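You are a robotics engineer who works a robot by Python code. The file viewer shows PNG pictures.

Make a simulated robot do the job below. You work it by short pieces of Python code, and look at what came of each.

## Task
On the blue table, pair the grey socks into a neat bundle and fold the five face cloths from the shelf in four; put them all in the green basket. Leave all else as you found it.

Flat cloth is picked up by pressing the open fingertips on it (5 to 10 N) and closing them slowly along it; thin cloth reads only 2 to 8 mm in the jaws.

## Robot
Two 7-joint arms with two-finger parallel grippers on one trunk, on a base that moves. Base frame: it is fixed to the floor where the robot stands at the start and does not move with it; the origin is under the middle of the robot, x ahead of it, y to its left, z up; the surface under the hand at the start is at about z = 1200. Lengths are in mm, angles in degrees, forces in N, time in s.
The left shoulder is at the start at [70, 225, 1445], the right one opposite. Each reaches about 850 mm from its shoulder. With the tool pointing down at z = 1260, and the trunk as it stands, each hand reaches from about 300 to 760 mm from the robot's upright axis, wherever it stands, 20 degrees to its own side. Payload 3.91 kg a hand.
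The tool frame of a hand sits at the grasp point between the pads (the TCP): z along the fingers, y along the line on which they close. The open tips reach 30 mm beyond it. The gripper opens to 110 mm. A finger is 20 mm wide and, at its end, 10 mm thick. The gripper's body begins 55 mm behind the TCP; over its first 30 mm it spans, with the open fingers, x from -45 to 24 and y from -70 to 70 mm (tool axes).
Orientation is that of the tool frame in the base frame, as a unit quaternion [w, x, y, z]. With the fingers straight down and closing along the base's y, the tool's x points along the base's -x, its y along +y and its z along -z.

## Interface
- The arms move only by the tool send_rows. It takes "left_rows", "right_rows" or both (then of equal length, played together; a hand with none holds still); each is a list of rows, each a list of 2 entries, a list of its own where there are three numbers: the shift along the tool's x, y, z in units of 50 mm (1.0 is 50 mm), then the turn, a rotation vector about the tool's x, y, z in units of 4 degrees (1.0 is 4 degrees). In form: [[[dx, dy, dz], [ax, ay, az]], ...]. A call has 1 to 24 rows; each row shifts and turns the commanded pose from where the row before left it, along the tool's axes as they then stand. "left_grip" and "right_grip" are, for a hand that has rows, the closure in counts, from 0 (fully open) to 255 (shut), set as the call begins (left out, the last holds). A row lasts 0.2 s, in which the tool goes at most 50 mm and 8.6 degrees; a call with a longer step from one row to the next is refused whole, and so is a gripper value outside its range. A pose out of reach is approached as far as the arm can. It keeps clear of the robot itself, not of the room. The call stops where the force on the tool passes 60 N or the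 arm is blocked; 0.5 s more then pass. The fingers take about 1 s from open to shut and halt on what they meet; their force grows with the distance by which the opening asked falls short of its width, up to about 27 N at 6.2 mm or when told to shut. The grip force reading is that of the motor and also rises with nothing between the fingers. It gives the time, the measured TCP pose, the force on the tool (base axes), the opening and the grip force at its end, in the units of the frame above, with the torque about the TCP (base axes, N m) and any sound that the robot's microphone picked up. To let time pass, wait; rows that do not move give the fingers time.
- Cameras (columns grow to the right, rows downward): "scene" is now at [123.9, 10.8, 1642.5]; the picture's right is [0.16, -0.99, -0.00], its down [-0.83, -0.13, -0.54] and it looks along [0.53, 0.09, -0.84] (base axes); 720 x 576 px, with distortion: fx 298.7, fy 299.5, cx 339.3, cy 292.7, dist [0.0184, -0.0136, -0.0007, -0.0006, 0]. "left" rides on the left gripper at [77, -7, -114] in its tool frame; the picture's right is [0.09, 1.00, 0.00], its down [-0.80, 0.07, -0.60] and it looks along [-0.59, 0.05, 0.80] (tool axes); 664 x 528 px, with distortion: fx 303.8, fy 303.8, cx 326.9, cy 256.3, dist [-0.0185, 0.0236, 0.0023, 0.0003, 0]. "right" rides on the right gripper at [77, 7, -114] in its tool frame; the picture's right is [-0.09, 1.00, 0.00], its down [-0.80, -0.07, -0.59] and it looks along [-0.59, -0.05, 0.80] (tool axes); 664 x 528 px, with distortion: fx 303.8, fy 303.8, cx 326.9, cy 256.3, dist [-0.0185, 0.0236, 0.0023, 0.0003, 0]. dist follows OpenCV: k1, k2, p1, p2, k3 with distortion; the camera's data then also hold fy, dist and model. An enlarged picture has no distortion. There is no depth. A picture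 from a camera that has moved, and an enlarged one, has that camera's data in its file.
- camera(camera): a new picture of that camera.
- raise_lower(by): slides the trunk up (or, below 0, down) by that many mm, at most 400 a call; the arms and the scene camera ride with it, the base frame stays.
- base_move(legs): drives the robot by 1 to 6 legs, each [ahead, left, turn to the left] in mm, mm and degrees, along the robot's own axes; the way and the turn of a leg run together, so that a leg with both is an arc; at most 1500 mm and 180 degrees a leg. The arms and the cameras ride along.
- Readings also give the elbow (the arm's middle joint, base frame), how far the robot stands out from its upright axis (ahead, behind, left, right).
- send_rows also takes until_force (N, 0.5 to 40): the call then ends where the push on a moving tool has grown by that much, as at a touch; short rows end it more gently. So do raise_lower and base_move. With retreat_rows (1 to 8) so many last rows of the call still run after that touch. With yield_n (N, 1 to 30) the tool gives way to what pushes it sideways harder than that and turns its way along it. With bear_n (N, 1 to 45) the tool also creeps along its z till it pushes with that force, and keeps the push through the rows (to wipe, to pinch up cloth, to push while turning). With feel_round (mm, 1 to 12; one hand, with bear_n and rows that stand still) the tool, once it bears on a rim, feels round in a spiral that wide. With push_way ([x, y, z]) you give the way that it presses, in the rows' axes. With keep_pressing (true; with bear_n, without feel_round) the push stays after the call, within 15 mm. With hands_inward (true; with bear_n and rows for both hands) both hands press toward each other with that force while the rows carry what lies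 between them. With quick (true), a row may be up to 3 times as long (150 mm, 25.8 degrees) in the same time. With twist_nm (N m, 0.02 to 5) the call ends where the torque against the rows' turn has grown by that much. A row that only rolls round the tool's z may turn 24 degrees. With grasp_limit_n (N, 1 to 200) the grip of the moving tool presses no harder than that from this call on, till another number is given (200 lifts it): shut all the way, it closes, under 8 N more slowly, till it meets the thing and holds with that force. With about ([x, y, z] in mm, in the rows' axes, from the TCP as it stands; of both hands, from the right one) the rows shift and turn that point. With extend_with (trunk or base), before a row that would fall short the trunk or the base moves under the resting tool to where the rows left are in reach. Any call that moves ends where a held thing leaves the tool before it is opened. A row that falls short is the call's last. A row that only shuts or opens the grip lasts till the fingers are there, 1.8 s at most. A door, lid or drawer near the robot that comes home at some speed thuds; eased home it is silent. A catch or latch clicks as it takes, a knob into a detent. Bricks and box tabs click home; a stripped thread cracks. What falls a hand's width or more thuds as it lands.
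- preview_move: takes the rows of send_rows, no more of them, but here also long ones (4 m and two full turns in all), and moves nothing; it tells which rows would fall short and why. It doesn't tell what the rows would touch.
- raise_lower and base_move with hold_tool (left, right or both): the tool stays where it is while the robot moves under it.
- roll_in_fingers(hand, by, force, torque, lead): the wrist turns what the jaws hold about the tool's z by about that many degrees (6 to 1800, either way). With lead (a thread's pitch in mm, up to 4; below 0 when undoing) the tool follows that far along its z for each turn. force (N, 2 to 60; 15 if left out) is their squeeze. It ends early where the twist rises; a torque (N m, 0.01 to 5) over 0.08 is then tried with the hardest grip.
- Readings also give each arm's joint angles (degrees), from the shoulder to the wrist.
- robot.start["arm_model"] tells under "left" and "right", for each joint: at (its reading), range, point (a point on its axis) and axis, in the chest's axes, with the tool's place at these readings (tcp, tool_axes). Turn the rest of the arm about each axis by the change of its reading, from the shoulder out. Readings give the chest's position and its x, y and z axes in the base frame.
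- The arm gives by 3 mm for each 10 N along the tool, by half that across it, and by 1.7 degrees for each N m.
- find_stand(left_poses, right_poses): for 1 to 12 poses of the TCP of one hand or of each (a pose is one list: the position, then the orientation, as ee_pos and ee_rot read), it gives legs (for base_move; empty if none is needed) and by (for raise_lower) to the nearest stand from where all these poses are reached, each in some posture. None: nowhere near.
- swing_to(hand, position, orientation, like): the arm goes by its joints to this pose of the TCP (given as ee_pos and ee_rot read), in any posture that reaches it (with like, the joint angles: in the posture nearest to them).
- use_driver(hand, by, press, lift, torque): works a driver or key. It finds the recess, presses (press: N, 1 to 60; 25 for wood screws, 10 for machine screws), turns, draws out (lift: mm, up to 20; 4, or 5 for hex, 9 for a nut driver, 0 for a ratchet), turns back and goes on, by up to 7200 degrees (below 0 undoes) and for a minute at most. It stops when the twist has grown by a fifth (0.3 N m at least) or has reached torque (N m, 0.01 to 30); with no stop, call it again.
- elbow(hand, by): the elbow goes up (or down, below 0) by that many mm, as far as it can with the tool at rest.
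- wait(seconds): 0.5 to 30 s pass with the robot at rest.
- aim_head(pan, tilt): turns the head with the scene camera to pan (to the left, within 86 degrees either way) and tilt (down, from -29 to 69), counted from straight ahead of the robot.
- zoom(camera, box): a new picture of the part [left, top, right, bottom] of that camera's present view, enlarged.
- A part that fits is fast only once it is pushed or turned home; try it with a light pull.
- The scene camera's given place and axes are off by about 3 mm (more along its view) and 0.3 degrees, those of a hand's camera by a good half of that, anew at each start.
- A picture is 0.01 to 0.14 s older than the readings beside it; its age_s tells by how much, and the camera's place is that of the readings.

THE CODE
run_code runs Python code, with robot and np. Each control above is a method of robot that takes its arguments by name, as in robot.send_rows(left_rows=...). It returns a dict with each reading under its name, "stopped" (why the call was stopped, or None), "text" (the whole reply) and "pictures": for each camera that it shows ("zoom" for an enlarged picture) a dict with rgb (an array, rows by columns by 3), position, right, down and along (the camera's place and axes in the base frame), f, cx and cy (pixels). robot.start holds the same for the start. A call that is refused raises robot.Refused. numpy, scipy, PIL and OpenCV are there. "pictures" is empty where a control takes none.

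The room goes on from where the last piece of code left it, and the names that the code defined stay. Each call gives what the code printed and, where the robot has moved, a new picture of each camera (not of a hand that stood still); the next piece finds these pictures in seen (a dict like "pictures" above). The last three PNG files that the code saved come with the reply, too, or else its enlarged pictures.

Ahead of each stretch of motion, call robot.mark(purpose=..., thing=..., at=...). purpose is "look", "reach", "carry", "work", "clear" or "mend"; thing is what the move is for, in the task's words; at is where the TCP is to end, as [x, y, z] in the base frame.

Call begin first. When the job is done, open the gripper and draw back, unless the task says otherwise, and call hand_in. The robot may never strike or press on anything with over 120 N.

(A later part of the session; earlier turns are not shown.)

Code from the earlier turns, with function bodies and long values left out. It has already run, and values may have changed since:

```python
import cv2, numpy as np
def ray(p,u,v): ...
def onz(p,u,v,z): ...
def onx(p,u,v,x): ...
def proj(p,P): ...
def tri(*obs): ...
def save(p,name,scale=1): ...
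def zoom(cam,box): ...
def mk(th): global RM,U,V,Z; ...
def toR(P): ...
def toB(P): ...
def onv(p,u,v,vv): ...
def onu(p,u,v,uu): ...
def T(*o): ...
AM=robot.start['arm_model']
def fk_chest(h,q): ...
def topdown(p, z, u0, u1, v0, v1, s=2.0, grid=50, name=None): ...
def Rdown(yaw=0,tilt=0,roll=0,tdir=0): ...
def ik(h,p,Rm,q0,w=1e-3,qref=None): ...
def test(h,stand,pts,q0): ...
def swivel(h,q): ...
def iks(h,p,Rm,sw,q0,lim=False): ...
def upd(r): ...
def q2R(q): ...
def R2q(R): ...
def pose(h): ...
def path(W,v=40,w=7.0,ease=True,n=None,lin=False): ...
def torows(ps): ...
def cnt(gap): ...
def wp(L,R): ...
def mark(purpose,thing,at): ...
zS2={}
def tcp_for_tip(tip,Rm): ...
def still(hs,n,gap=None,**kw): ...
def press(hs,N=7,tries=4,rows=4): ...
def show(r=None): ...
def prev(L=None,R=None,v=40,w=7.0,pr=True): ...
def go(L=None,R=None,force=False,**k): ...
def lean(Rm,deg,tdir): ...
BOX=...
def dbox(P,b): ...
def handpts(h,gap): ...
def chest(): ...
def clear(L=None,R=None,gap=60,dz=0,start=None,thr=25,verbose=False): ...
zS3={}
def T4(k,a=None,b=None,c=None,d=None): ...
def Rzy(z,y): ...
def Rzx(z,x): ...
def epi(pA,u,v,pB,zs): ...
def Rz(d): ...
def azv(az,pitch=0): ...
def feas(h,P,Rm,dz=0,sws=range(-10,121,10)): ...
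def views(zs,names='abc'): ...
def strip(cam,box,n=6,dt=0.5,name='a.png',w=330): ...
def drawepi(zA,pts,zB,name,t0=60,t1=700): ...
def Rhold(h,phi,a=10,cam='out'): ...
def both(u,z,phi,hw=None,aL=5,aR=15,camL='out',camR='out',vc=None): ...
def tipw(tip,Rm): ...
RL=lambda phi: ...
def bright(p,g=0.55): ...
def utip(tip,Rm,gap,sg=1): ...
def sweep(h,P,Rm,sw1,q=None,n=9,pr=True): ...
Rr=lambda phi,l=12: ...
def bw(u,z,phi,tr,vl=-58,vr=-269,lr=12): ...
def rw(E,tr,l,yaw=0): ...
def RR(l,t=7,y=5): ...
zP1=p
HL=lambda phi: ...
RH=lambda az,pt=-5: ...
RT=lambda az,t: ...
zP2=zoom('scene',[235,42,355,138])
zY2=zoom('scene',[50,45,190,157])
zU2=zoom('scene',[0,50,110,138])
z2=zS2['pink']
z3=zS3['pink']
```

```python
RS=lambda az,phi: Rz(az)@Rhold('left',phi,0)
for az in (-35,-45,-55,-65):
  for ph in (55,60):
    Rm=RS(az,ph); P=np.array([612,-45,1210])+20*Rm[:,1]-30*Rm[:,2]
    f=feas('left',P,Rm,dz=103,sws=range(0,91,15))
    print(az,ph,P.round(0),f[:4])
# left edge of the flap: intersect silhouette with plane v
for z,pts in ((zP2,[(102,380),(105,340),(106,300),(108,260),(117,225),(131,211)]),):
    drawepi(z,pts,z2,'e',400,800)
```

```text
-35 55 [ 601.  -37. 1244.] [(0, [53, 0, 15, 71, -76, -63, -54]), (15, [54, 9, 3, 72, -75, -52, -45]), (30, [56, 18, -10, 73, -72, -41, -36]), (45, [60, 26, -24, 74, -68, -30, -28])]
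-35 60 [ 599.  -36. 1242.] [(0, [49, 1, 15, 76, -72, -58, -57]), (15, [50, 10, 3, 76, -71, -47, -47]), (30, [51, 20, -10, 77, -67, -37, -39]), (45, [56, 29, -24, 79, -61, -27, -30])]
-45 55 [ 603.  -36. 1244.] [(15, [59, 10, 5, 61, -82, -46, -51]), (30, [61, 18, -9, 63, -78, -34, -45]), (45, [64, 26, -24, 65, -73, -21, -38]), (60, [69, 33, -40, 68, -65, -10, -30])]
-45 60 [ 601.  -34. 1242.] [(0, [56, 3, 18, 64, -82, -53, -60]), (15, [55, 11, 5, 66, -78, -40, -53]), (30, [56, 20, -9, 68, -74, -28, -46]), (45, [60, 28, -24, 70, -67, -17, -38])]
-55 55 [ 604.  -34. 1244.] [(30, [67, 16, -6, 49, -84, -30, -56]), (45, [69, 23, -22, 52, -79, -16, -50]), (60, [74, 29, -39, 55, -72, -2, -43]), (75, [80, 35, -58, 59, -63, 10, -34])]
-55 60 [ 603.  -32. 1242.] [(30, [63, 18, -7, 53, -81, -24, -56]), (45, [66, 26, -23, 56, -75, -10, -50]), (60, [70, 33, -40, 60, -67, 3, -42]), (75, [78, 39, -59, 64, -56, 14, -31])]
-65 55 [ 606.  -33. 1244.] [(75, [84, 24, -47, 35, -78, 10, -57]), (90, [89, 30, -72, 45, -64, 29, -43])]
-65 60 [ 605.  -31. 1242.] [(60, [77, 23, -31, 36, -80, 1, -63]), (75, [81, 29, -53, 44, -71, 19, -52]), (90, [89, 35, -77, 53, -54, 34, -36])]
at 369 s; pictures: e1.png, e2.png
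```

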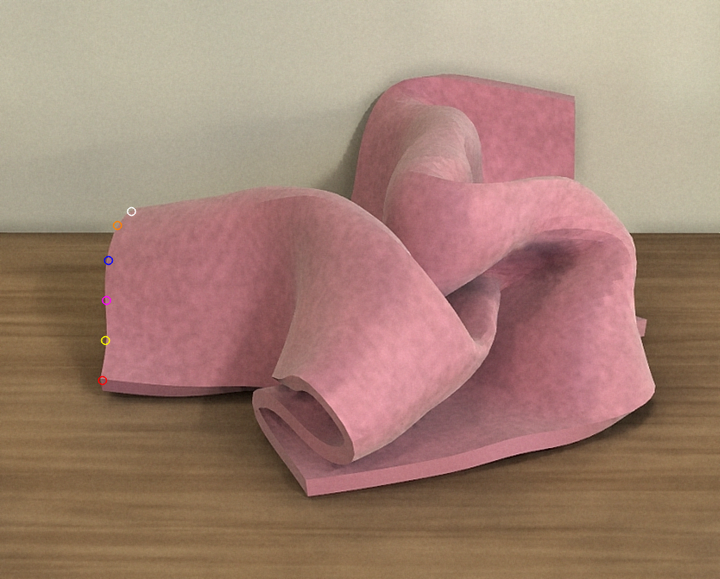

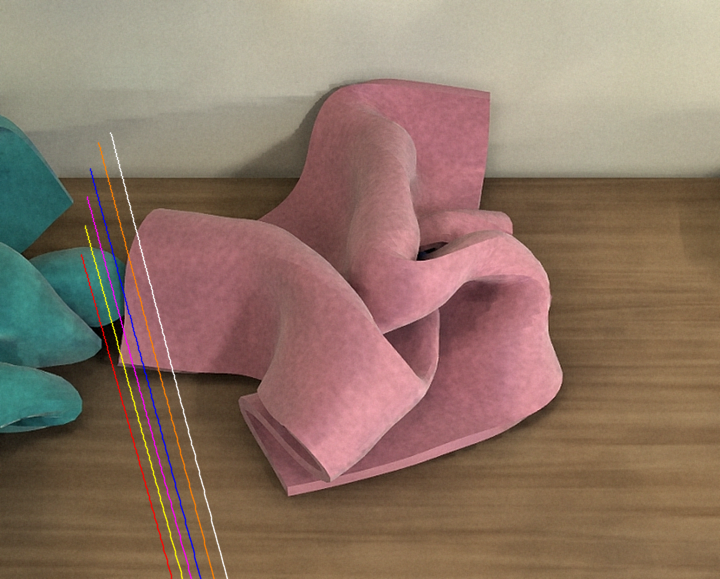

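```python
Lw=[((535,172,930),HL(28)),((410,140,975),HL(55))]
clear(Lw,None,gap=50)
go(Lw,gl=40,v=40,quiet=True)
mark('reach','pink face cloth',(601,-34,1242))
r=upd(robot.raise_lower(by=103))
Lw=[((368,110,1190),RS(-15,70)),((415,70,1290),RS(-30,68)),((556,12,1278),RS(-45,60))]
clear(Lw,None,gap=40)
go(Lw,v=42)
zL=zoom('left',[130,20,530,338]); save(zL,'a.png')
zP3=zoom('scene',[225,85,365,197]); save(zP3,'b.png')
```

```text
left ikerr 0.0 N 9 j4min 37 j4max 121 j6min -81 end [  0. -12.  32. 121. -44. -61. -79.] {}
left ikerr 0.0 N 15 j4min 84 j4max 136 j6min -52 end [ 68.  49. -43.  84. -61.   1. -21.] {}
t 377.2 stopped: None | sound: []
  left [ 554.5   11.1 1279. ] z [0.61, -0.62, -0.49] y [0.35, -0.35, 0.87] F [-0.8  1.3 -2.1] gap 39.8 gf 0.1 q [58, 40, -22, 83, -72, -10, -28] elb [ 164.  231. 1243.]
  right [ 265.1 -270.3 1050. ] z [0.74, 0.67, -0.09] y [-0.67, 0.74, -0.0] F [-2.6  1.   2.3] gap 63.6 gf 0.2 q [52, 65, -125, 126, 54, -1, 41] elb [  60. -670. 1254.]
at 377 s; pictures: scene, right, left, a.png, b.png
```

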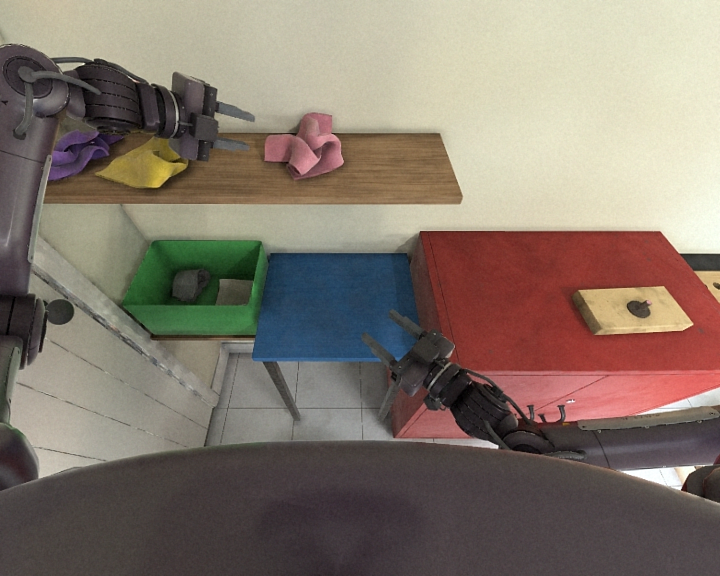

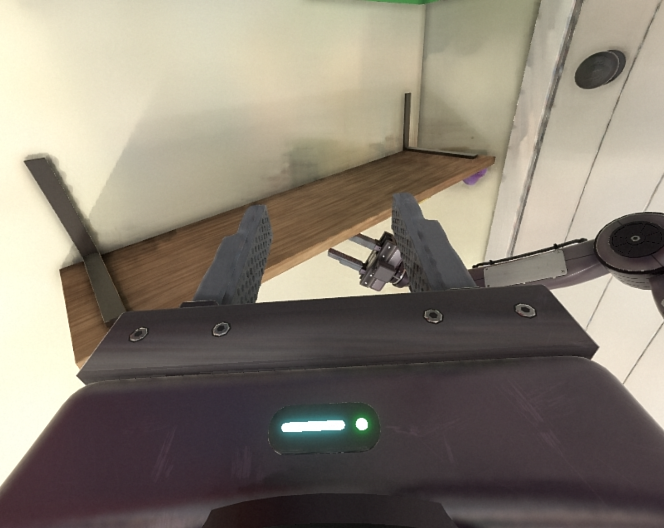

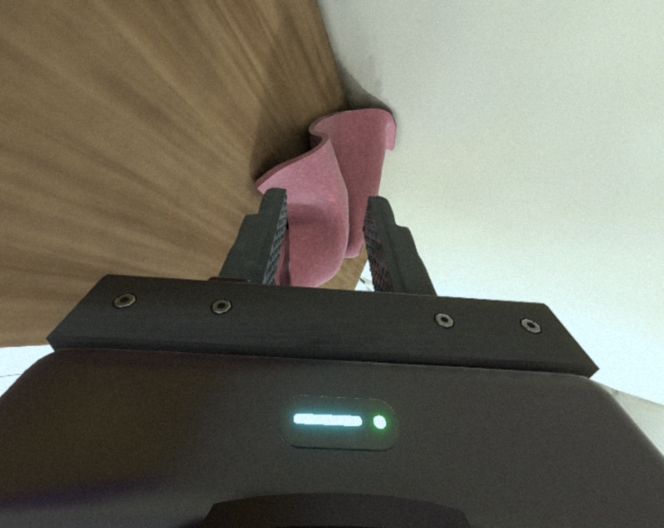

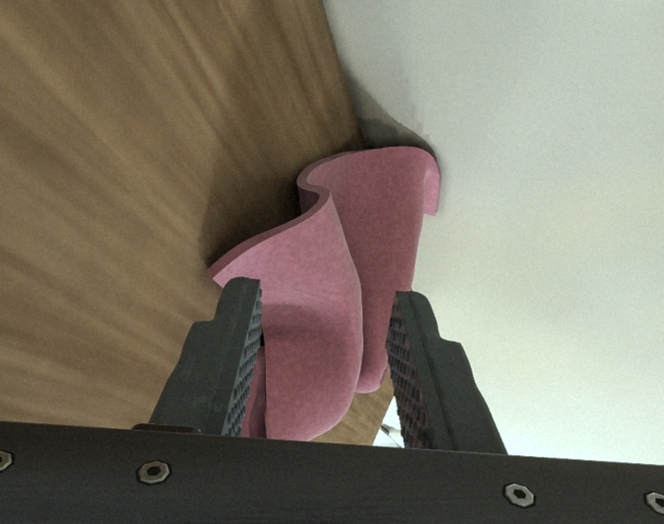

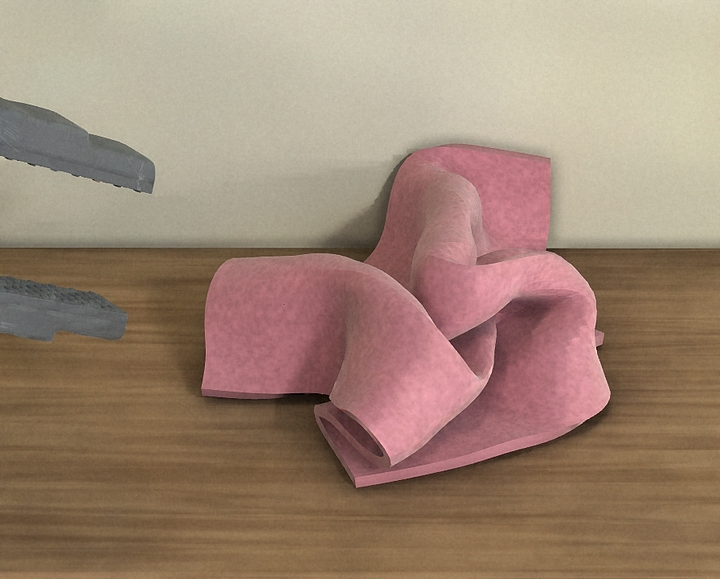

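```python
print('A',T((zL,213,277),(zP3,202,389)))
pts=[(213,277),(228,263),(247,250),(270,237),(295,226),(316,210),(330,196)]
drawepi(zL,pts,zP3,'e',100,300)
for (x,y) in pts:
    o,r=ray(zL,x,y); P=o+np.linspace(100,300,401)[:,None]*r; q=proj(zP3,P)
    edge=np.interp(q[:,1],[258,266,285,310,345,389],[230,218,208,204,205,202])
    i=np.argmin(np.abs(q[:,0]-edge)); print((x,y),toR(P[i]).round(0),q[i].round(0))
```

```text
A (array([ 579.3,  -25.3, 1203.6]), [0.3, 0.3])
(213, 277) [ 579.  -25. 1204.] [202. 387.]
(228, 263) [ 587.  -26. 1207.] [204. 369.]
(247, 250) [ 594.  -26. 1213.] [205. 345.]
(270, 237) [ 602.  -26. 1220.] [204. 317.]
(295, 226) [ 610.  -28. 1227.] [207. 288.]
(316, 210) [ 621.  -31. 1230.] [218. 266.]
(330, 196) [ 630.  -35. 1232.] [230. 251.]
at 377 s; pictures: e1.png, e2.png
```

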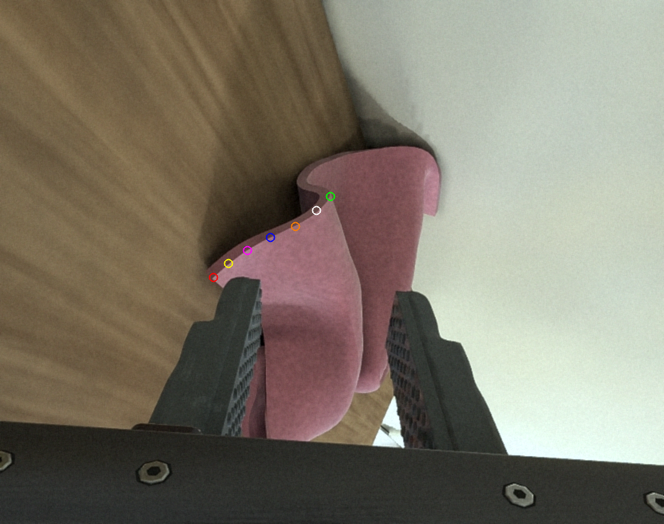

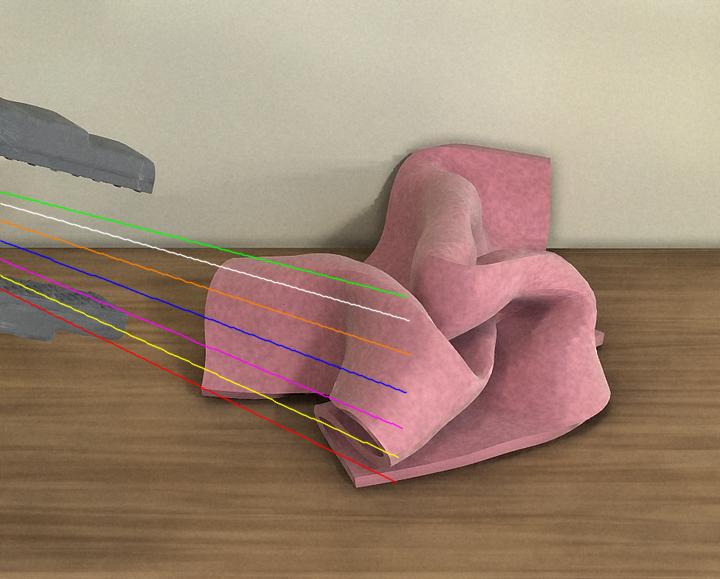

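```python
Rg=RS(-45,58)
lt=lambda tip,Rm,gap=40: (np.array(tip,float)+gap/2*Rm[:,1]-30*Rm[:,2],Rm)
Lw=[lt(t,Rg) for t in [(604,-6,1217),(611,-20,1210.5),(610,-38,1211),(604,-46,1216),(599,-50,1221)]]
clear(Lw,None,gap=40)
go(Lw,v=12)
zL=zoom('left',[180,80,480,318]); save(zL,'a.png')
zP3=zoom('scene',[225,85,365,197]); save(zP3,'b.png')
```

```text
left ikerr 0.0 N 5 j4min 71 j4max 83 j6min -8 end [ 69.  38. -45.  76. -60.  -6. -24.] {('fing', 'shelf'): (2, 3), ('body', 'shelf'): (12, 3)}
t 379.9 stopped: None | sound: []
  left [ 589.1  -39.4 1254.3] z [0.6, -0.6, -0.53] y [0.37, -0.38, 0.85] F [ 0.3  0.3 -1.3] gap 39.8 gf 0.1 q [62, 31, -28, 74, -69, -16, -31] elb [ 193.  192. 1245.]
  right [ 265.3 -270.7 1049.8] z [0.74, 0.67, -0.09] y [-0.67, 0.74, -0.0] F [-3.1  1.4  3.3] gap 63.6 gf 0.1 q [52, 65, -125, 126, 54, -1, 41] elb [  60. -670. 1254.]
at 380 s; pictures: scene, left, a.png, b.png
```

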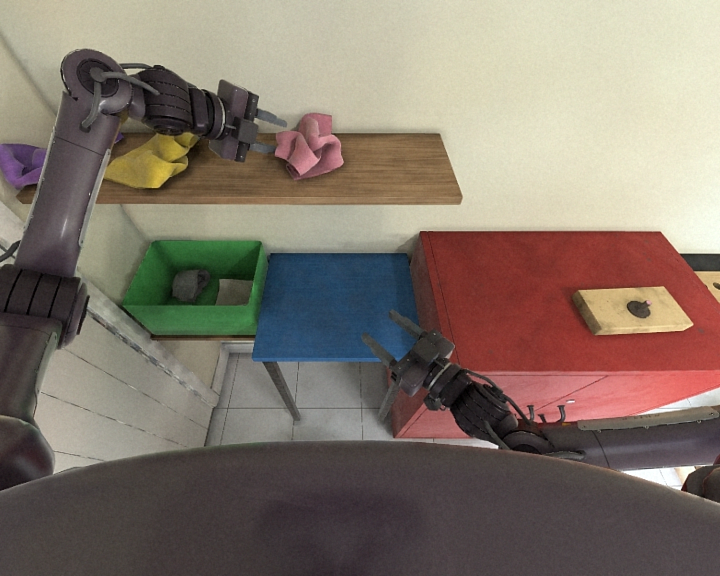

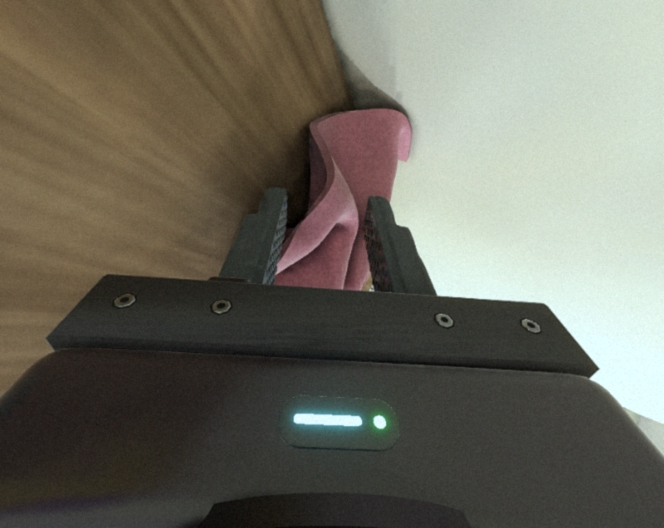

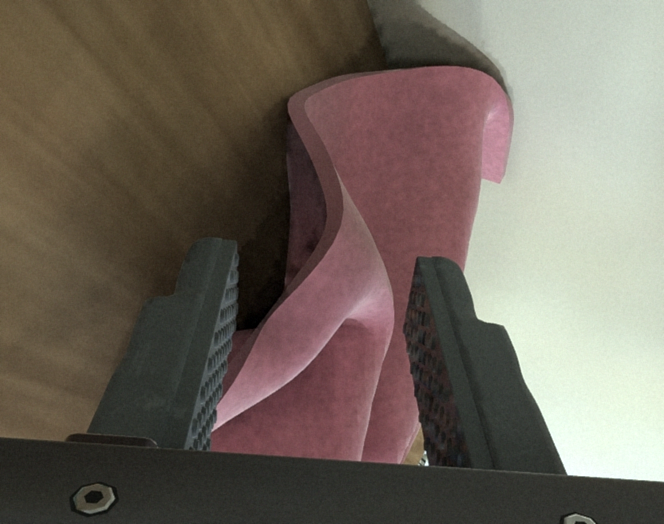

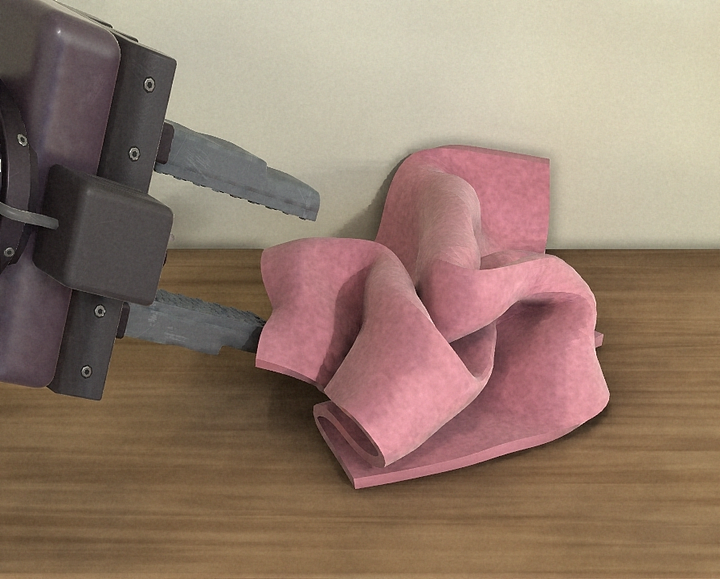

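```python
pts=[(218,412),(236,375),(262,335),(290,297),(322,262),(341,220),(340,180)]
drawepi(zL,pts,zP3,'e',100,300)
p0,R0=pose('left')
for (x,y) in pts:
    o,r=ray(zL,x,y); P=o+np.linspace(100,300,401)[:,None]*r; q=proj(zP3,P)
    edge=np.interp(q[:,1],[240,250,262,290,305,325,345,360],[290,264,260,268,272,264,259,257])
    i=np.argmin(np.abs(q[:,0]-edge)); X=toR(P[i]); print((x,y),X.round(0),q[i].round(0),'tool',(R0.T@(X-p0)).round(0))
for z in (1205,1210,1215,1220): print(toR(onz(zP3,258,360,z)).round(0))
```

```text
(218, 412) [ 571.  -54. 1230.] [261. 338.] tool [-23. -22.  11.]
(236, 375) [ 581.  -54. 1229.] [265. 324.] tool [-16. -19.  17.]
(262, 335) [ 593.  -56. 1230.] [271. 306.] tool [ -9. -13.  25.]
(290, 297) [ 603.  -53. 1234.] [266. 282.] tool [ 0. -7. 28.]
(322, 262) [ 613.  -51. 1238.] [262. 256.] tool [ 9. -0. 30.]
(341, 220) [ 626.  -55. 1236.] [276. 246.] tool [15.  4. 41.]
(340, 180) [ 635.  -53. 1232.] [276. 245.] tool [23.  3. 47.]
[ 598.  -46. 1205.]
[ 589.  -47. 1210.]
[ 581.  -49. 1215.]
[ 572.  -51. 1220.]
at 380 s; pictures: e1.png, e2.png
```

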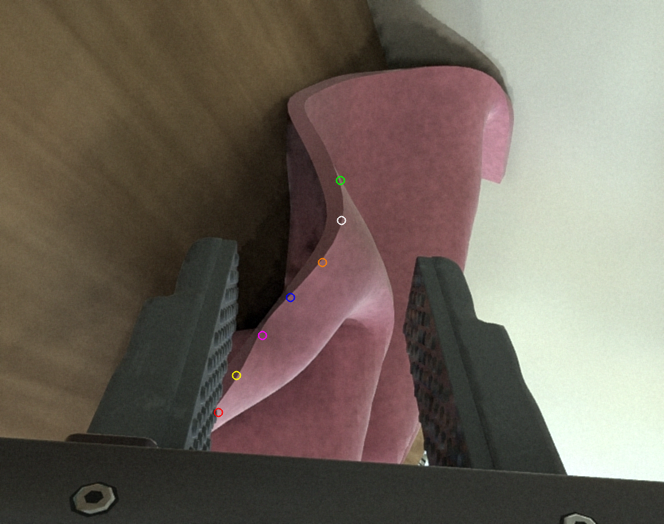

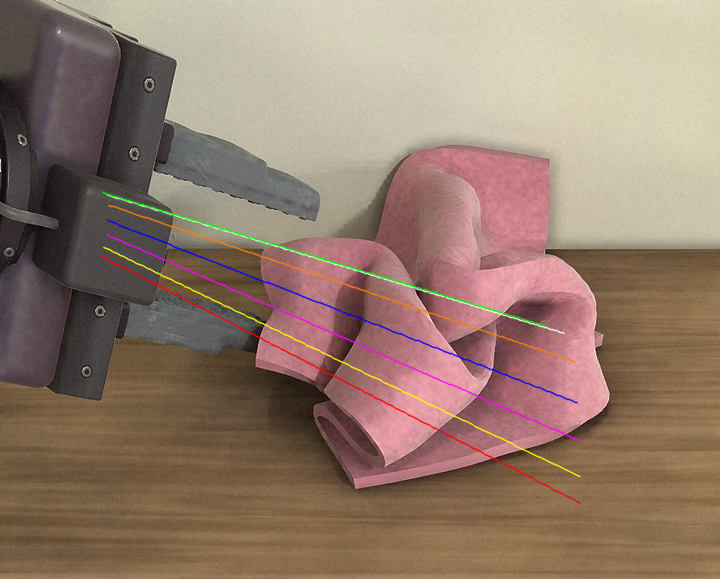

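```python
Lw=[lt(t,Rg) for t in [(599,-54,1212),(597,-64,1211),(594,-72,1212)]]
go(Lw,v=8)
zL=zoom('left',[180,80,480,318]); save(zL,'a.png')
zP3=zoom('scene',[225,85,365,197]); save(zP3,'b.png')
```

```text
t 382.2 stopped: None | sound: []
  left [ 582.3  -60.9 1245.4] z [0.6, -0.6, -0.53] y [0.37, -0.38, 0.85] F [-0.3  0.8 -1.7] gap 39.8 gf 0.1 q [60, 30, -29, 77, -67, -18, -30] elb [ 192.  188. 1236.]
  right [ 265.2 -270.7 1049.9] z [0.74, 0.67, -0.09] y [-0.67, 0.74, -0.0] F [-3.1  1.5  3.3] gap 63.6 gf 0.1 q [52, 65, -125, 126, 54, -1, 41] elb [  60. -670. 1254.]
at 382 s; pictures: scene, left, a.png, b.png
```

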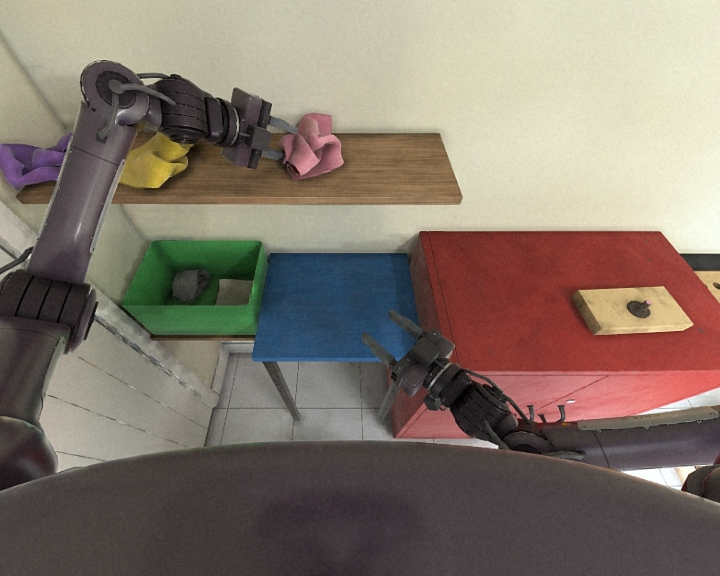

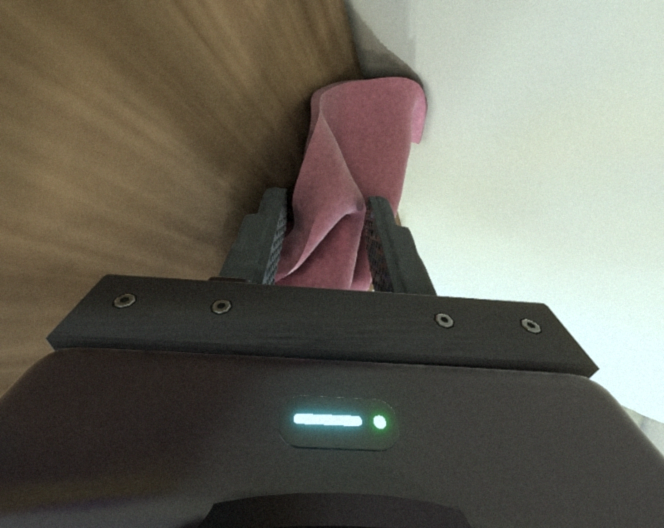

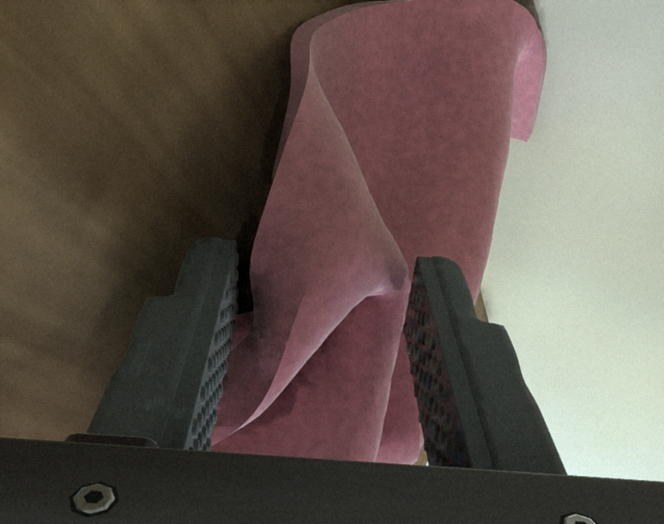

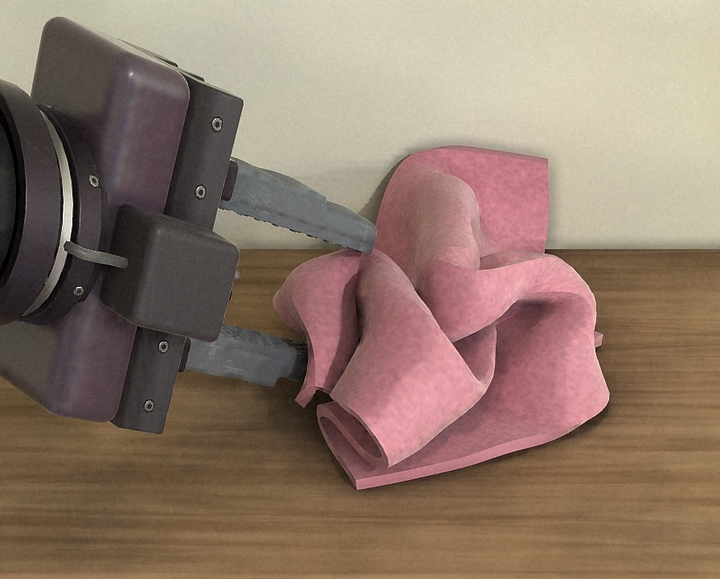

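```python
p0,R0=pose('left')
go([(p0-5*R0[:,0]-2*R0[:,2]+[0,0,-1],R0)],n=2,quiet=True,ease=False)
r=still(['left'],1,gap=0); show(r)
zL=zoom('left',[180,80,480,318]); save(zL,'a.png')
zP3=zoom('scene',[225,85,365,197]); save(zP3,'b.png')
```

```text
t 384.7 stopped: None | sound: []
  left [ 577.8  -63.  1245.7] z [0.6, -0.6, -0.53] y [0.38, -0.37, 0.85] F [ 0.2  0.4 -2.3] gap 5.1 gf 26.9 q [60, 30, -29, 79, -67, -18, -28] elb [ 191.  188. 1234.]
  right [ 265.2 -270.7 1049.9] z [0.74, 0.67, -0.09] y [-0.67, 0.74, -0.0] F [-3.1  1.4  3.3] gap 63.6 gf 0.2 q [52, 65, -125, 126, 54, -1, 41] elb [  60. -670. 1254.]
at 385 s; pictures: scene, left, a.png, b.png
```

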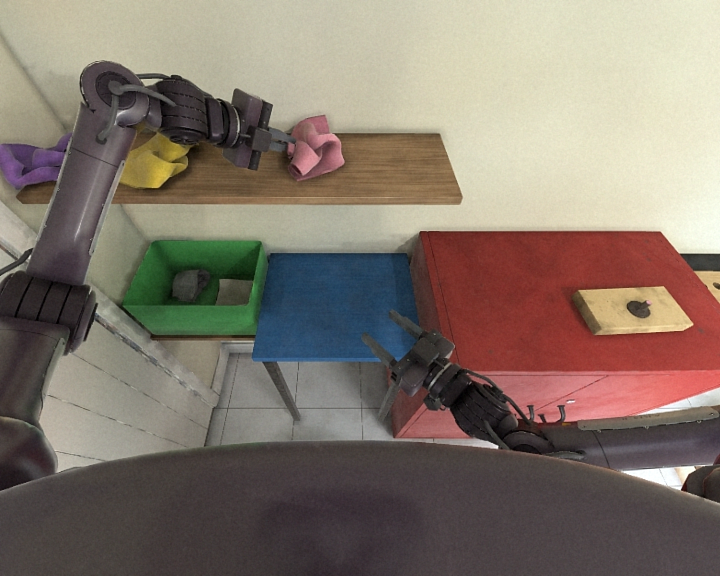

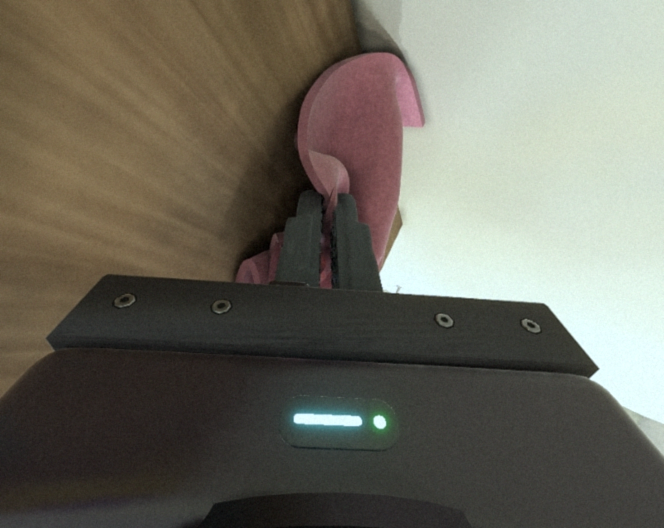

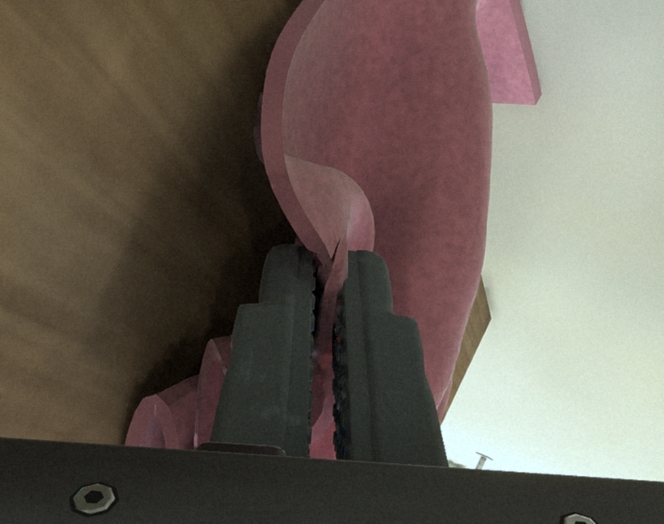

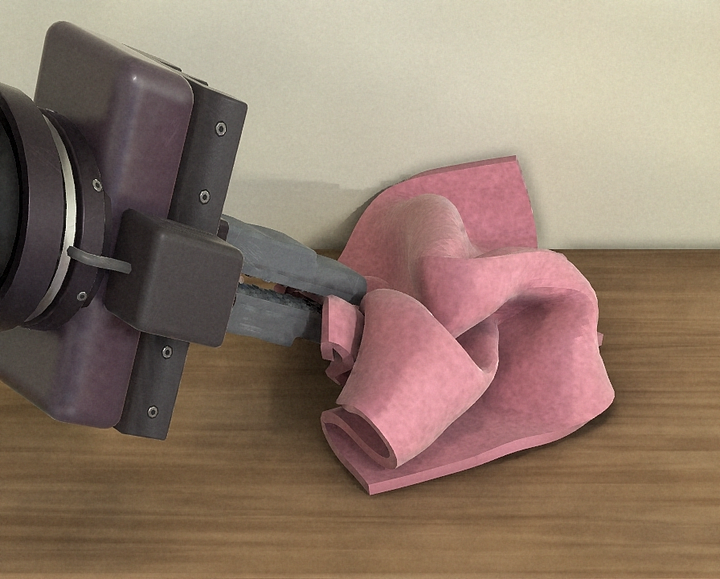

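```python
Lw=[((560,-55,1305),RS(-45,62)),((480,-50,1385),RS(-48,68)),((385,-55,1405),RS(-52,72)),((335,-62,1385),RS(-55,72))]
print(prev(Lw)); clear(Lw,None,gap=5)
mark('carry','pink face cloth',(350,-68,1214))
go(Lw,v=32)
zP3=zoom('scene',[170,30,420,230]); save(zP3,'b.png')
```

```text
True
left ikerr 0.0 N 12 j4min 78 j4max 134 j6min -16 end [ 70.  81. -41. 134. -39.  12.  15.] {('fing', 'shelf'): (19, 0), ('body', 'shelf'): (14, 0), ('fore', 'lwall'): (24, 11)}
t 387.5 stopped: None | sound: []
  left [ 334.2  -61.1 1384.8] z [0.54, -0.78, -0.31] y [0.18, -0.25, 0.95] F [-0.2  1.7 -2. ] gap 4.8 gf 27.0 q [45, 57, -3, 132, -67, 6, 9] elb [  82.  297. 1248.]
  right [ 265.1 -270.3 1050. ] z [0.74, 0.67, -0.09] y [-0.67, 0.74, -0.0] F [-3.1 -0.2  1.1] gap 63.6 gf 0.1 q [52, 65, -125, 126, 54, -1, 41] elb [  60. -670. 1254.]
at 388 s; pictures: scene, left, b.png
```

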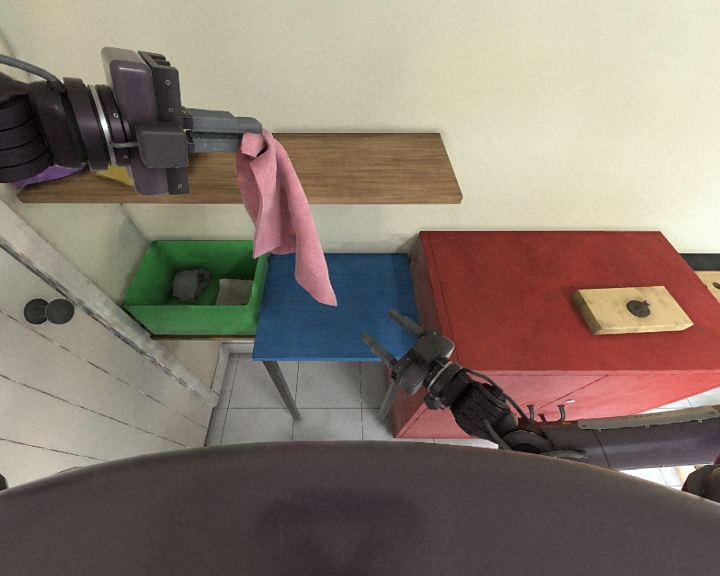

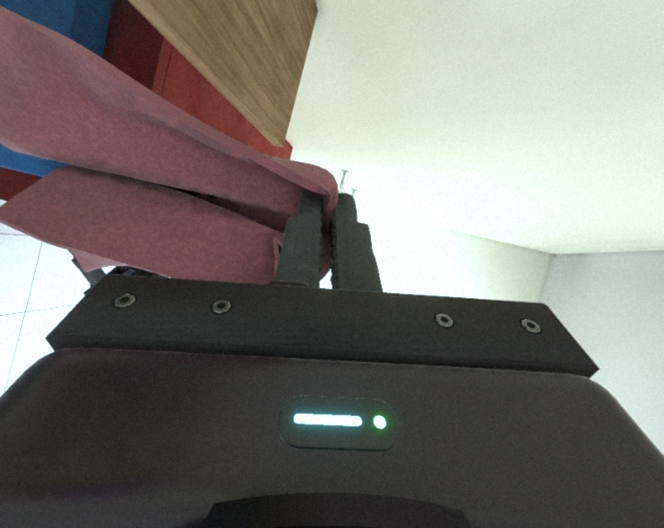

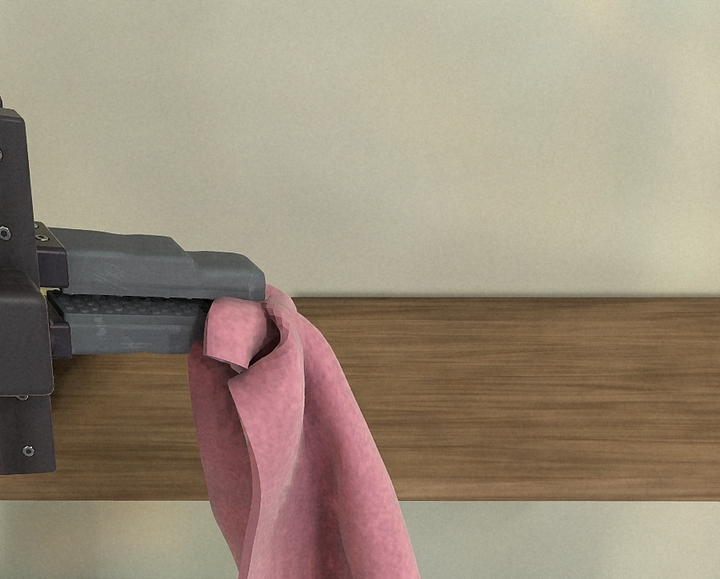

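```python
Lw=[((355,-66,1230),RS(-58,70))]
clear(Lw,None,gap=5)
go(Lw,v=25,quiet=True)
r=upd(robot.wait(seconds=2.5)); show(r)
zS=zoom('scene',[210,180,410,340]); save(zS,'a.png')
zRr=robot.camera(camera='right')['pictures']['right']; save(zRr,'b.png')
zL=robot.camera(camera='left')['pictures']['left']
```

```text
left ikerr 0.0 N 7 j4min 130 j4max 134 j6min 6 end [ 28.  75. -28. 130. -30.   6. -13.] {}
t 394.2 stopped: None | sound: []
  left [ 356.9  -65.6 1230.1] z [0.5, -0.8, -0.34] y [0.18, -0.29, 0.94] F [-0.   0.2 -2.5] gap 4.8 gf 26.9 q [14, 53, -3, 129, -54, 0, -21] elb [  15.  285. 1180.]
  right [ 265.2 -270.3 1050. ] z [0.74, 0.67, -0.09] y [-0.67, 0.74, -0.0] F [-3.1 -0.2  1. ] gap 63.6 gf 0.0 q [52, 65, -125, 126, 54, -1, 41] elb [  61. -670. 1254.]
at 394 s; pictures: scene, left, a.png, b.png
```

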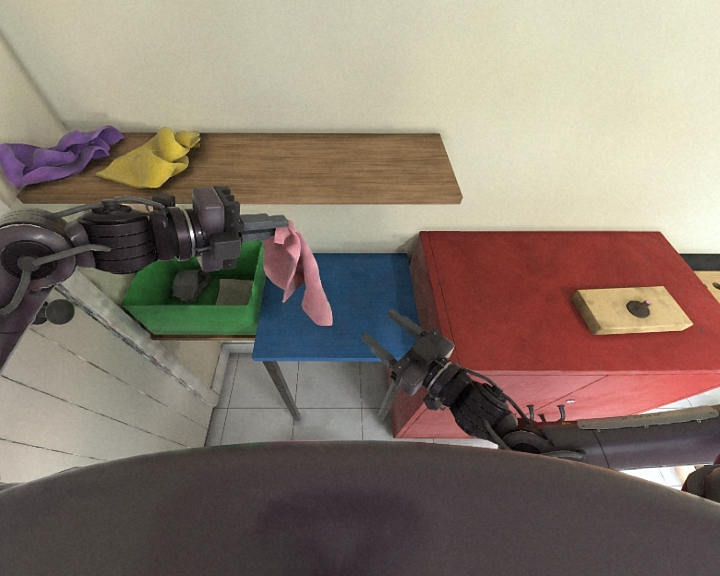

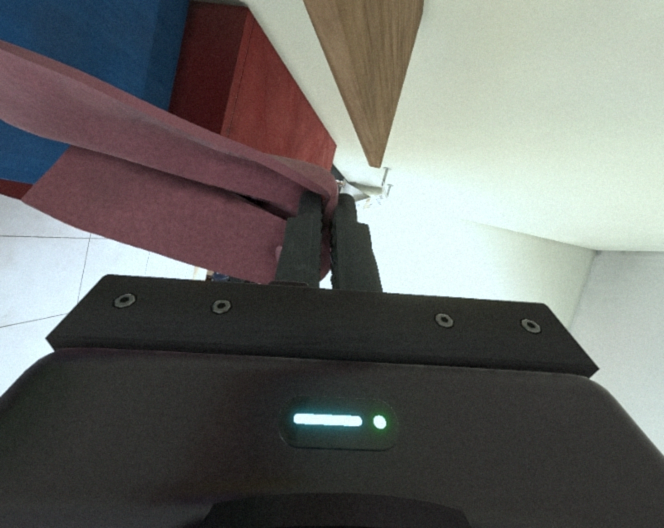

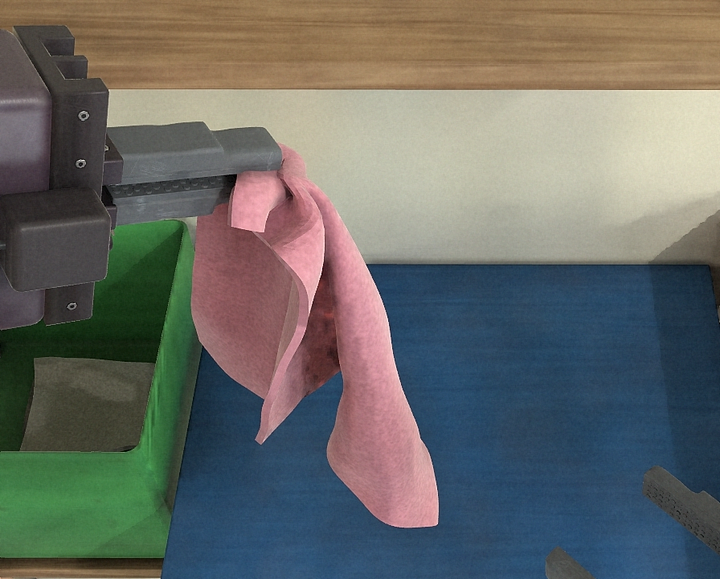

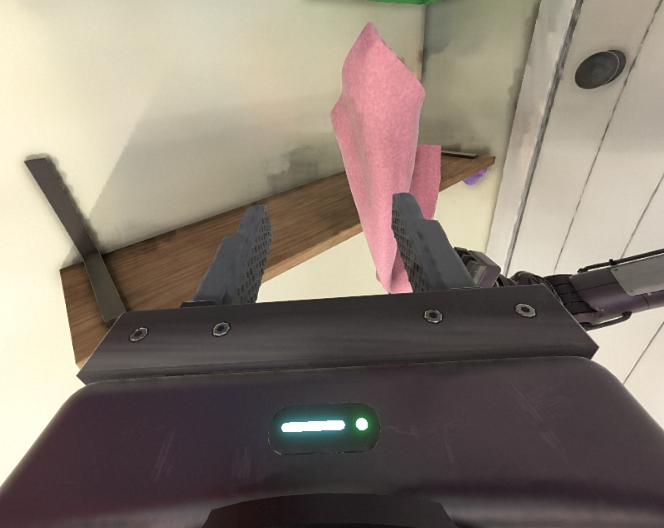

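```python
zS=zoom('scene',[245,205,365,335]); save(zS,'a.png')
zR=zoom('right',[300,0,520,300]); save(zR,'b.png')
zL=zoom('left',[0,0,380,300]); save(bright(zL),'c.png')
print(zS['rgb'].shape,zR['rgb'].shape)
```

```text
(579, 720, 3) (524, 664, 3)
at 394 s; pictures: a.png, b.png, c.png
```

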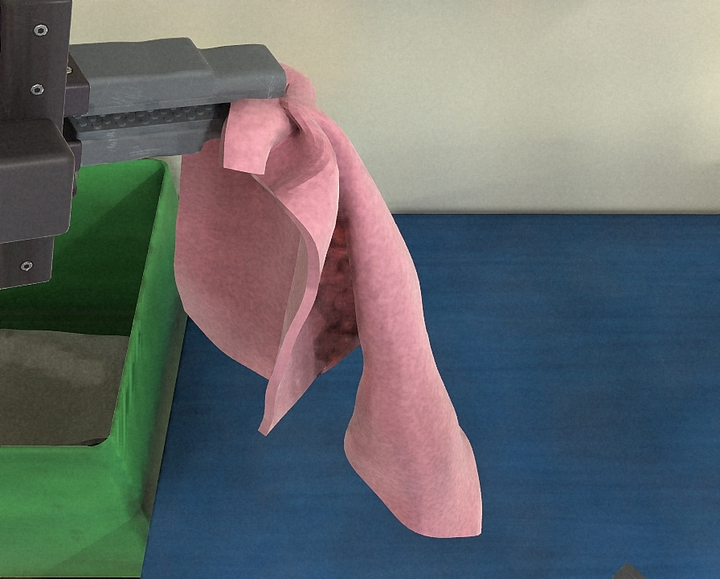

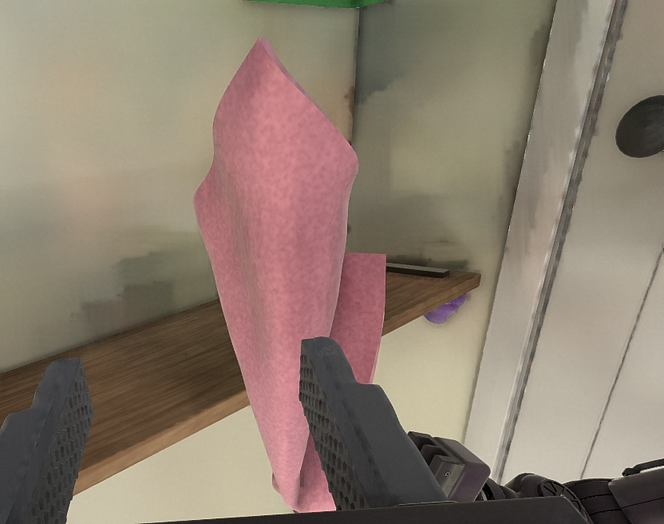

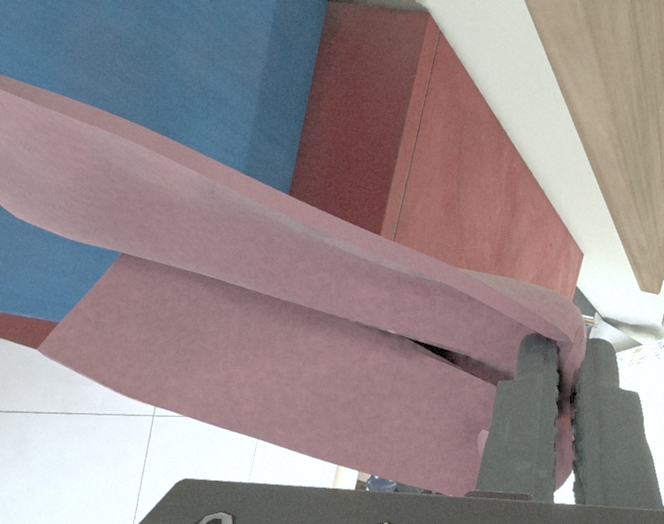

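```python
print('B',T((zS,263,434),(zR,386,254)),T((zS,263,434),(zL,39,350)),T((zR,386,254),(zL,39,350)))
print('D',T((zS,479,534),(zR,261,38)))
# edges
def epi_hit(zA,pt,zB,poly,t0=80,t1=700):
    o,r=ray(zA,*pt); P=o+np.linspace(t0,t1,1241)[:,None]*r; q=proj(zB,P)
    poly=np.array(poly,float); pp=np.vstack([np.linspace(poly[i],poly[i+1],40) for i in range(len(poly)-1)])
    d=np.linalg.norm(q[:,None]-pp[None],axis=2).min(1); i=d.argmin(); return toR(P[i]).round(0),round(d[i],1)
for pt in [(125,400),(240,438),(350,466)]: print('e1',epi_hit(zL,pt,zS,[(263,434),(272,385),(290,335),(308,290),(312,255),(295,220),(255,175)]))
for pt in [(80,302),(120,255)]: print('e2',epi_hit(zL,pt,zS,[(263,434),(322,372),(360,343)]))
```

```text
B (array([ 332. ,  -66.6, 1052.9]), [2.2, 2.2]) (array([ 337.1,  -65.1, 1046.2]), [1.6, 1.6]) (array([ 336.1,  -57.9, 1054.3]), [1.4, 1.4])
D (array([ 336.3, -161.3,  957.1]), [0.5, 0.5])
e1 (array([ 326.,  -73., 1075.]), np.float64(0.4))
e1 (array([ 323.,  -83., 1114.]), np.float64(0.3))
e1 (array([ 323.,  -96., 1150.]), np.float64(0.6))
e2 (array([ 355.,  -75., 1043.]), np.float64(0.8))
e2 (array([ 375.,  -87., 1040.]), np.float64(0.6))
at 394 s; pictures: none, as the robot has not moved
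```

```python
p0,R0=pose('left'); tip0=p0+25*R0[:,2]; B0=np.array([334,-63,1052.]); print(tip0,B0-tip0)
for az,ph,tip in [(-12,70,(400,-120,1150)),(-12,70,(400,-150,1170)),(-15,65,(395,-140,1170)),(-18,70,(390,-150,1160)),(-8,70,(400,-130,1140))]:
    Rm=RS(az,ph); P=np.array(tip)-25*Rm[:,2]; B=np.array(tip)+Rz(az+58)@(B0-tip0)
    print(az,ph,tip,'B',B.round(0),'flap az',az+58-30)
    print('  L',feas('left',P,Rm,sws=range(0,91,30)))
    print('  R',feas('right',B,RH(az+58-30+3),sws=range(0,91,30)))
```

```text
[ 369.4  -85.5 1221.6] [ -35.4   22.5 -169.6]
-12 70 (400, -120, 1150) B [ 359. -130.  980.] flap az 16
  L [(0, [-12, -2, -32, 132, 31, -48, -115]), (30, [4, 23, -45, 132, 42, -54, -93]), (60, [30, 42, -69, 131, 47, -61, -68]), (90, [70, 50, -106, 132, 37, -67, -31])]
  R [(0, [-16, -1, -38, 96, 18, 4, -7]), (30, [3, 15, -64, 93, 43, -6, 13]), (60, [27, 20, -94, 90, 63, -21, 30]), (90, [48, 14, -124, 86, 79, -41, 43])]
-12 70 (400, -150, 1170) B [ 359. -160. 1000.] flap az 16
  L [(0, [-6, -5, -40, 130, 46, -48, -125]), (30, [12, 17, -54, 129, 57, -57, -106]), (60, [37, 33, -76, 129, 61, -66, -80]), (90, [72, 45, -101, 131, 25, -74, -22])]
  R [(0, [-19, 1, -33, 103, 14, 1, -8]), (30, [0, 19, -59, 101, 40, -7, 11]), (60, [25, 26, -90, 98, 61, -21, 27]), (90, [50, 21, -122, 94, 79, -39, 41])]
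-15 65 (395, -140, 1170) B [ 354. -148. 1000.] flap az 13
  L [(0, [-3, -6, -37, 132, 48, -59, -130]), (30, [11, 19, -47, 133, 46, -66, -99]), (60, [31, 42, -57, 134, 8, -71, -39]), (90, [71, 47, -81, 133, -42, -67, 30])]
  R [(0, [-18, 1, -39, 101, 22, 2, -8]), (30, [2, 17, -64, 99, 47, -8, 10]), (60, [27, 22, -94, 95, 68, -24, 25])]
-18 70 (390, -150, 1160) B [ 348. -155.  990.] flap az 10
  L [(0, [-11, -2, -33, 133, 25, -51, -113]), (30, [5, 22, -45, 133, 32, -55, -89]), (60, [30, 42, -67, 133, 33, -61, -60]), (90, [71, 50, -101, 133, 21, -65, -21])]
  R [(0, [-18, 1, -40, 100, 26, 4, -7]), (30, [2, 16, -66, 97, 52, -7, 11]), (60, [26, 20, -96, 93, 72, -24, 25])]
-8 70 (400, -130, 1140) B [ 360. -143.  970.] flap az 20
  L [(0, [-10, -3, -38, 129, 43, -43, -120]), (30, [9, 19, -54, 128, 58, -51, -103]), (60, [35, 34, -79, 127, 70, -62, -84]), (90, [69, 38, -112, 127, 69, -73, -56])]
  R [(0, [-17, 0, -32, 97, 8, 4, -7]), (30, [0, 17, -58, 95, 35, -2, 14]), (60, [24, 24, -90, 91, 56, -16, 32]), (90, [47, 19, -122, 88, 73, -34, 47])]
at 394 s; pictures: none, as the robot has not moved
```

```python
Rm=RS(-14,70); P=np.array([400,-140,1165.])-25*Rm[:,2]
Lw=[(P,Rm)]; Rw=[((272,-178,1000),RH(20))]
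print(prev(Lw,Rw)); clear(Lw,Rw,gap=30)
mark('reach','pink face cloth',(359,-149,1000))
go(Lw,Rw,gr=30,n=13)
r=upd(robot.wait(seconds=2.0))
zS=zoom('scene',[255,225,385,355]); save(zS,'a.png')
zR=zoom('right',[170,0,490,254]); save(zR,'b.png')
```

```text
True
left ikerr 0.1 N 8 j4min 129 j4max 137 j6min -64 end [ 36.  41. -72. 132.  43. -64. -63.] {}
right ikerr 0.0 N 8 j4min 108 j4max 126 j6min -13 end [ 14.  32. -92. 108.  68. -12.  17.] {}
t 398.1 stopped: None | sound: []
  left [ 377.  -135.  1172.9] z [0.91, -0.23, -0.34] y [0.33, -0.09, 0.94] F [-0.1  2.7 -2.2] gap 4.8 gf 27.0 q [24, 34, -63, 132, 48, -61, -80] elb [  67.  197. 1117.]
  right [ 271.8 -177.6 1000. ] z [0.94, 0.34, -0.08] y [-0.34, 0.94, 0.0] F [-1.9  0.2  1.8] gap 30.6 gf 0.1 q [21, 31, -101, 108, 74, -15, 19] elb [  46. -542. 1099.]
at 400 s; pictures: scene, right, left, a.png, b.png
```

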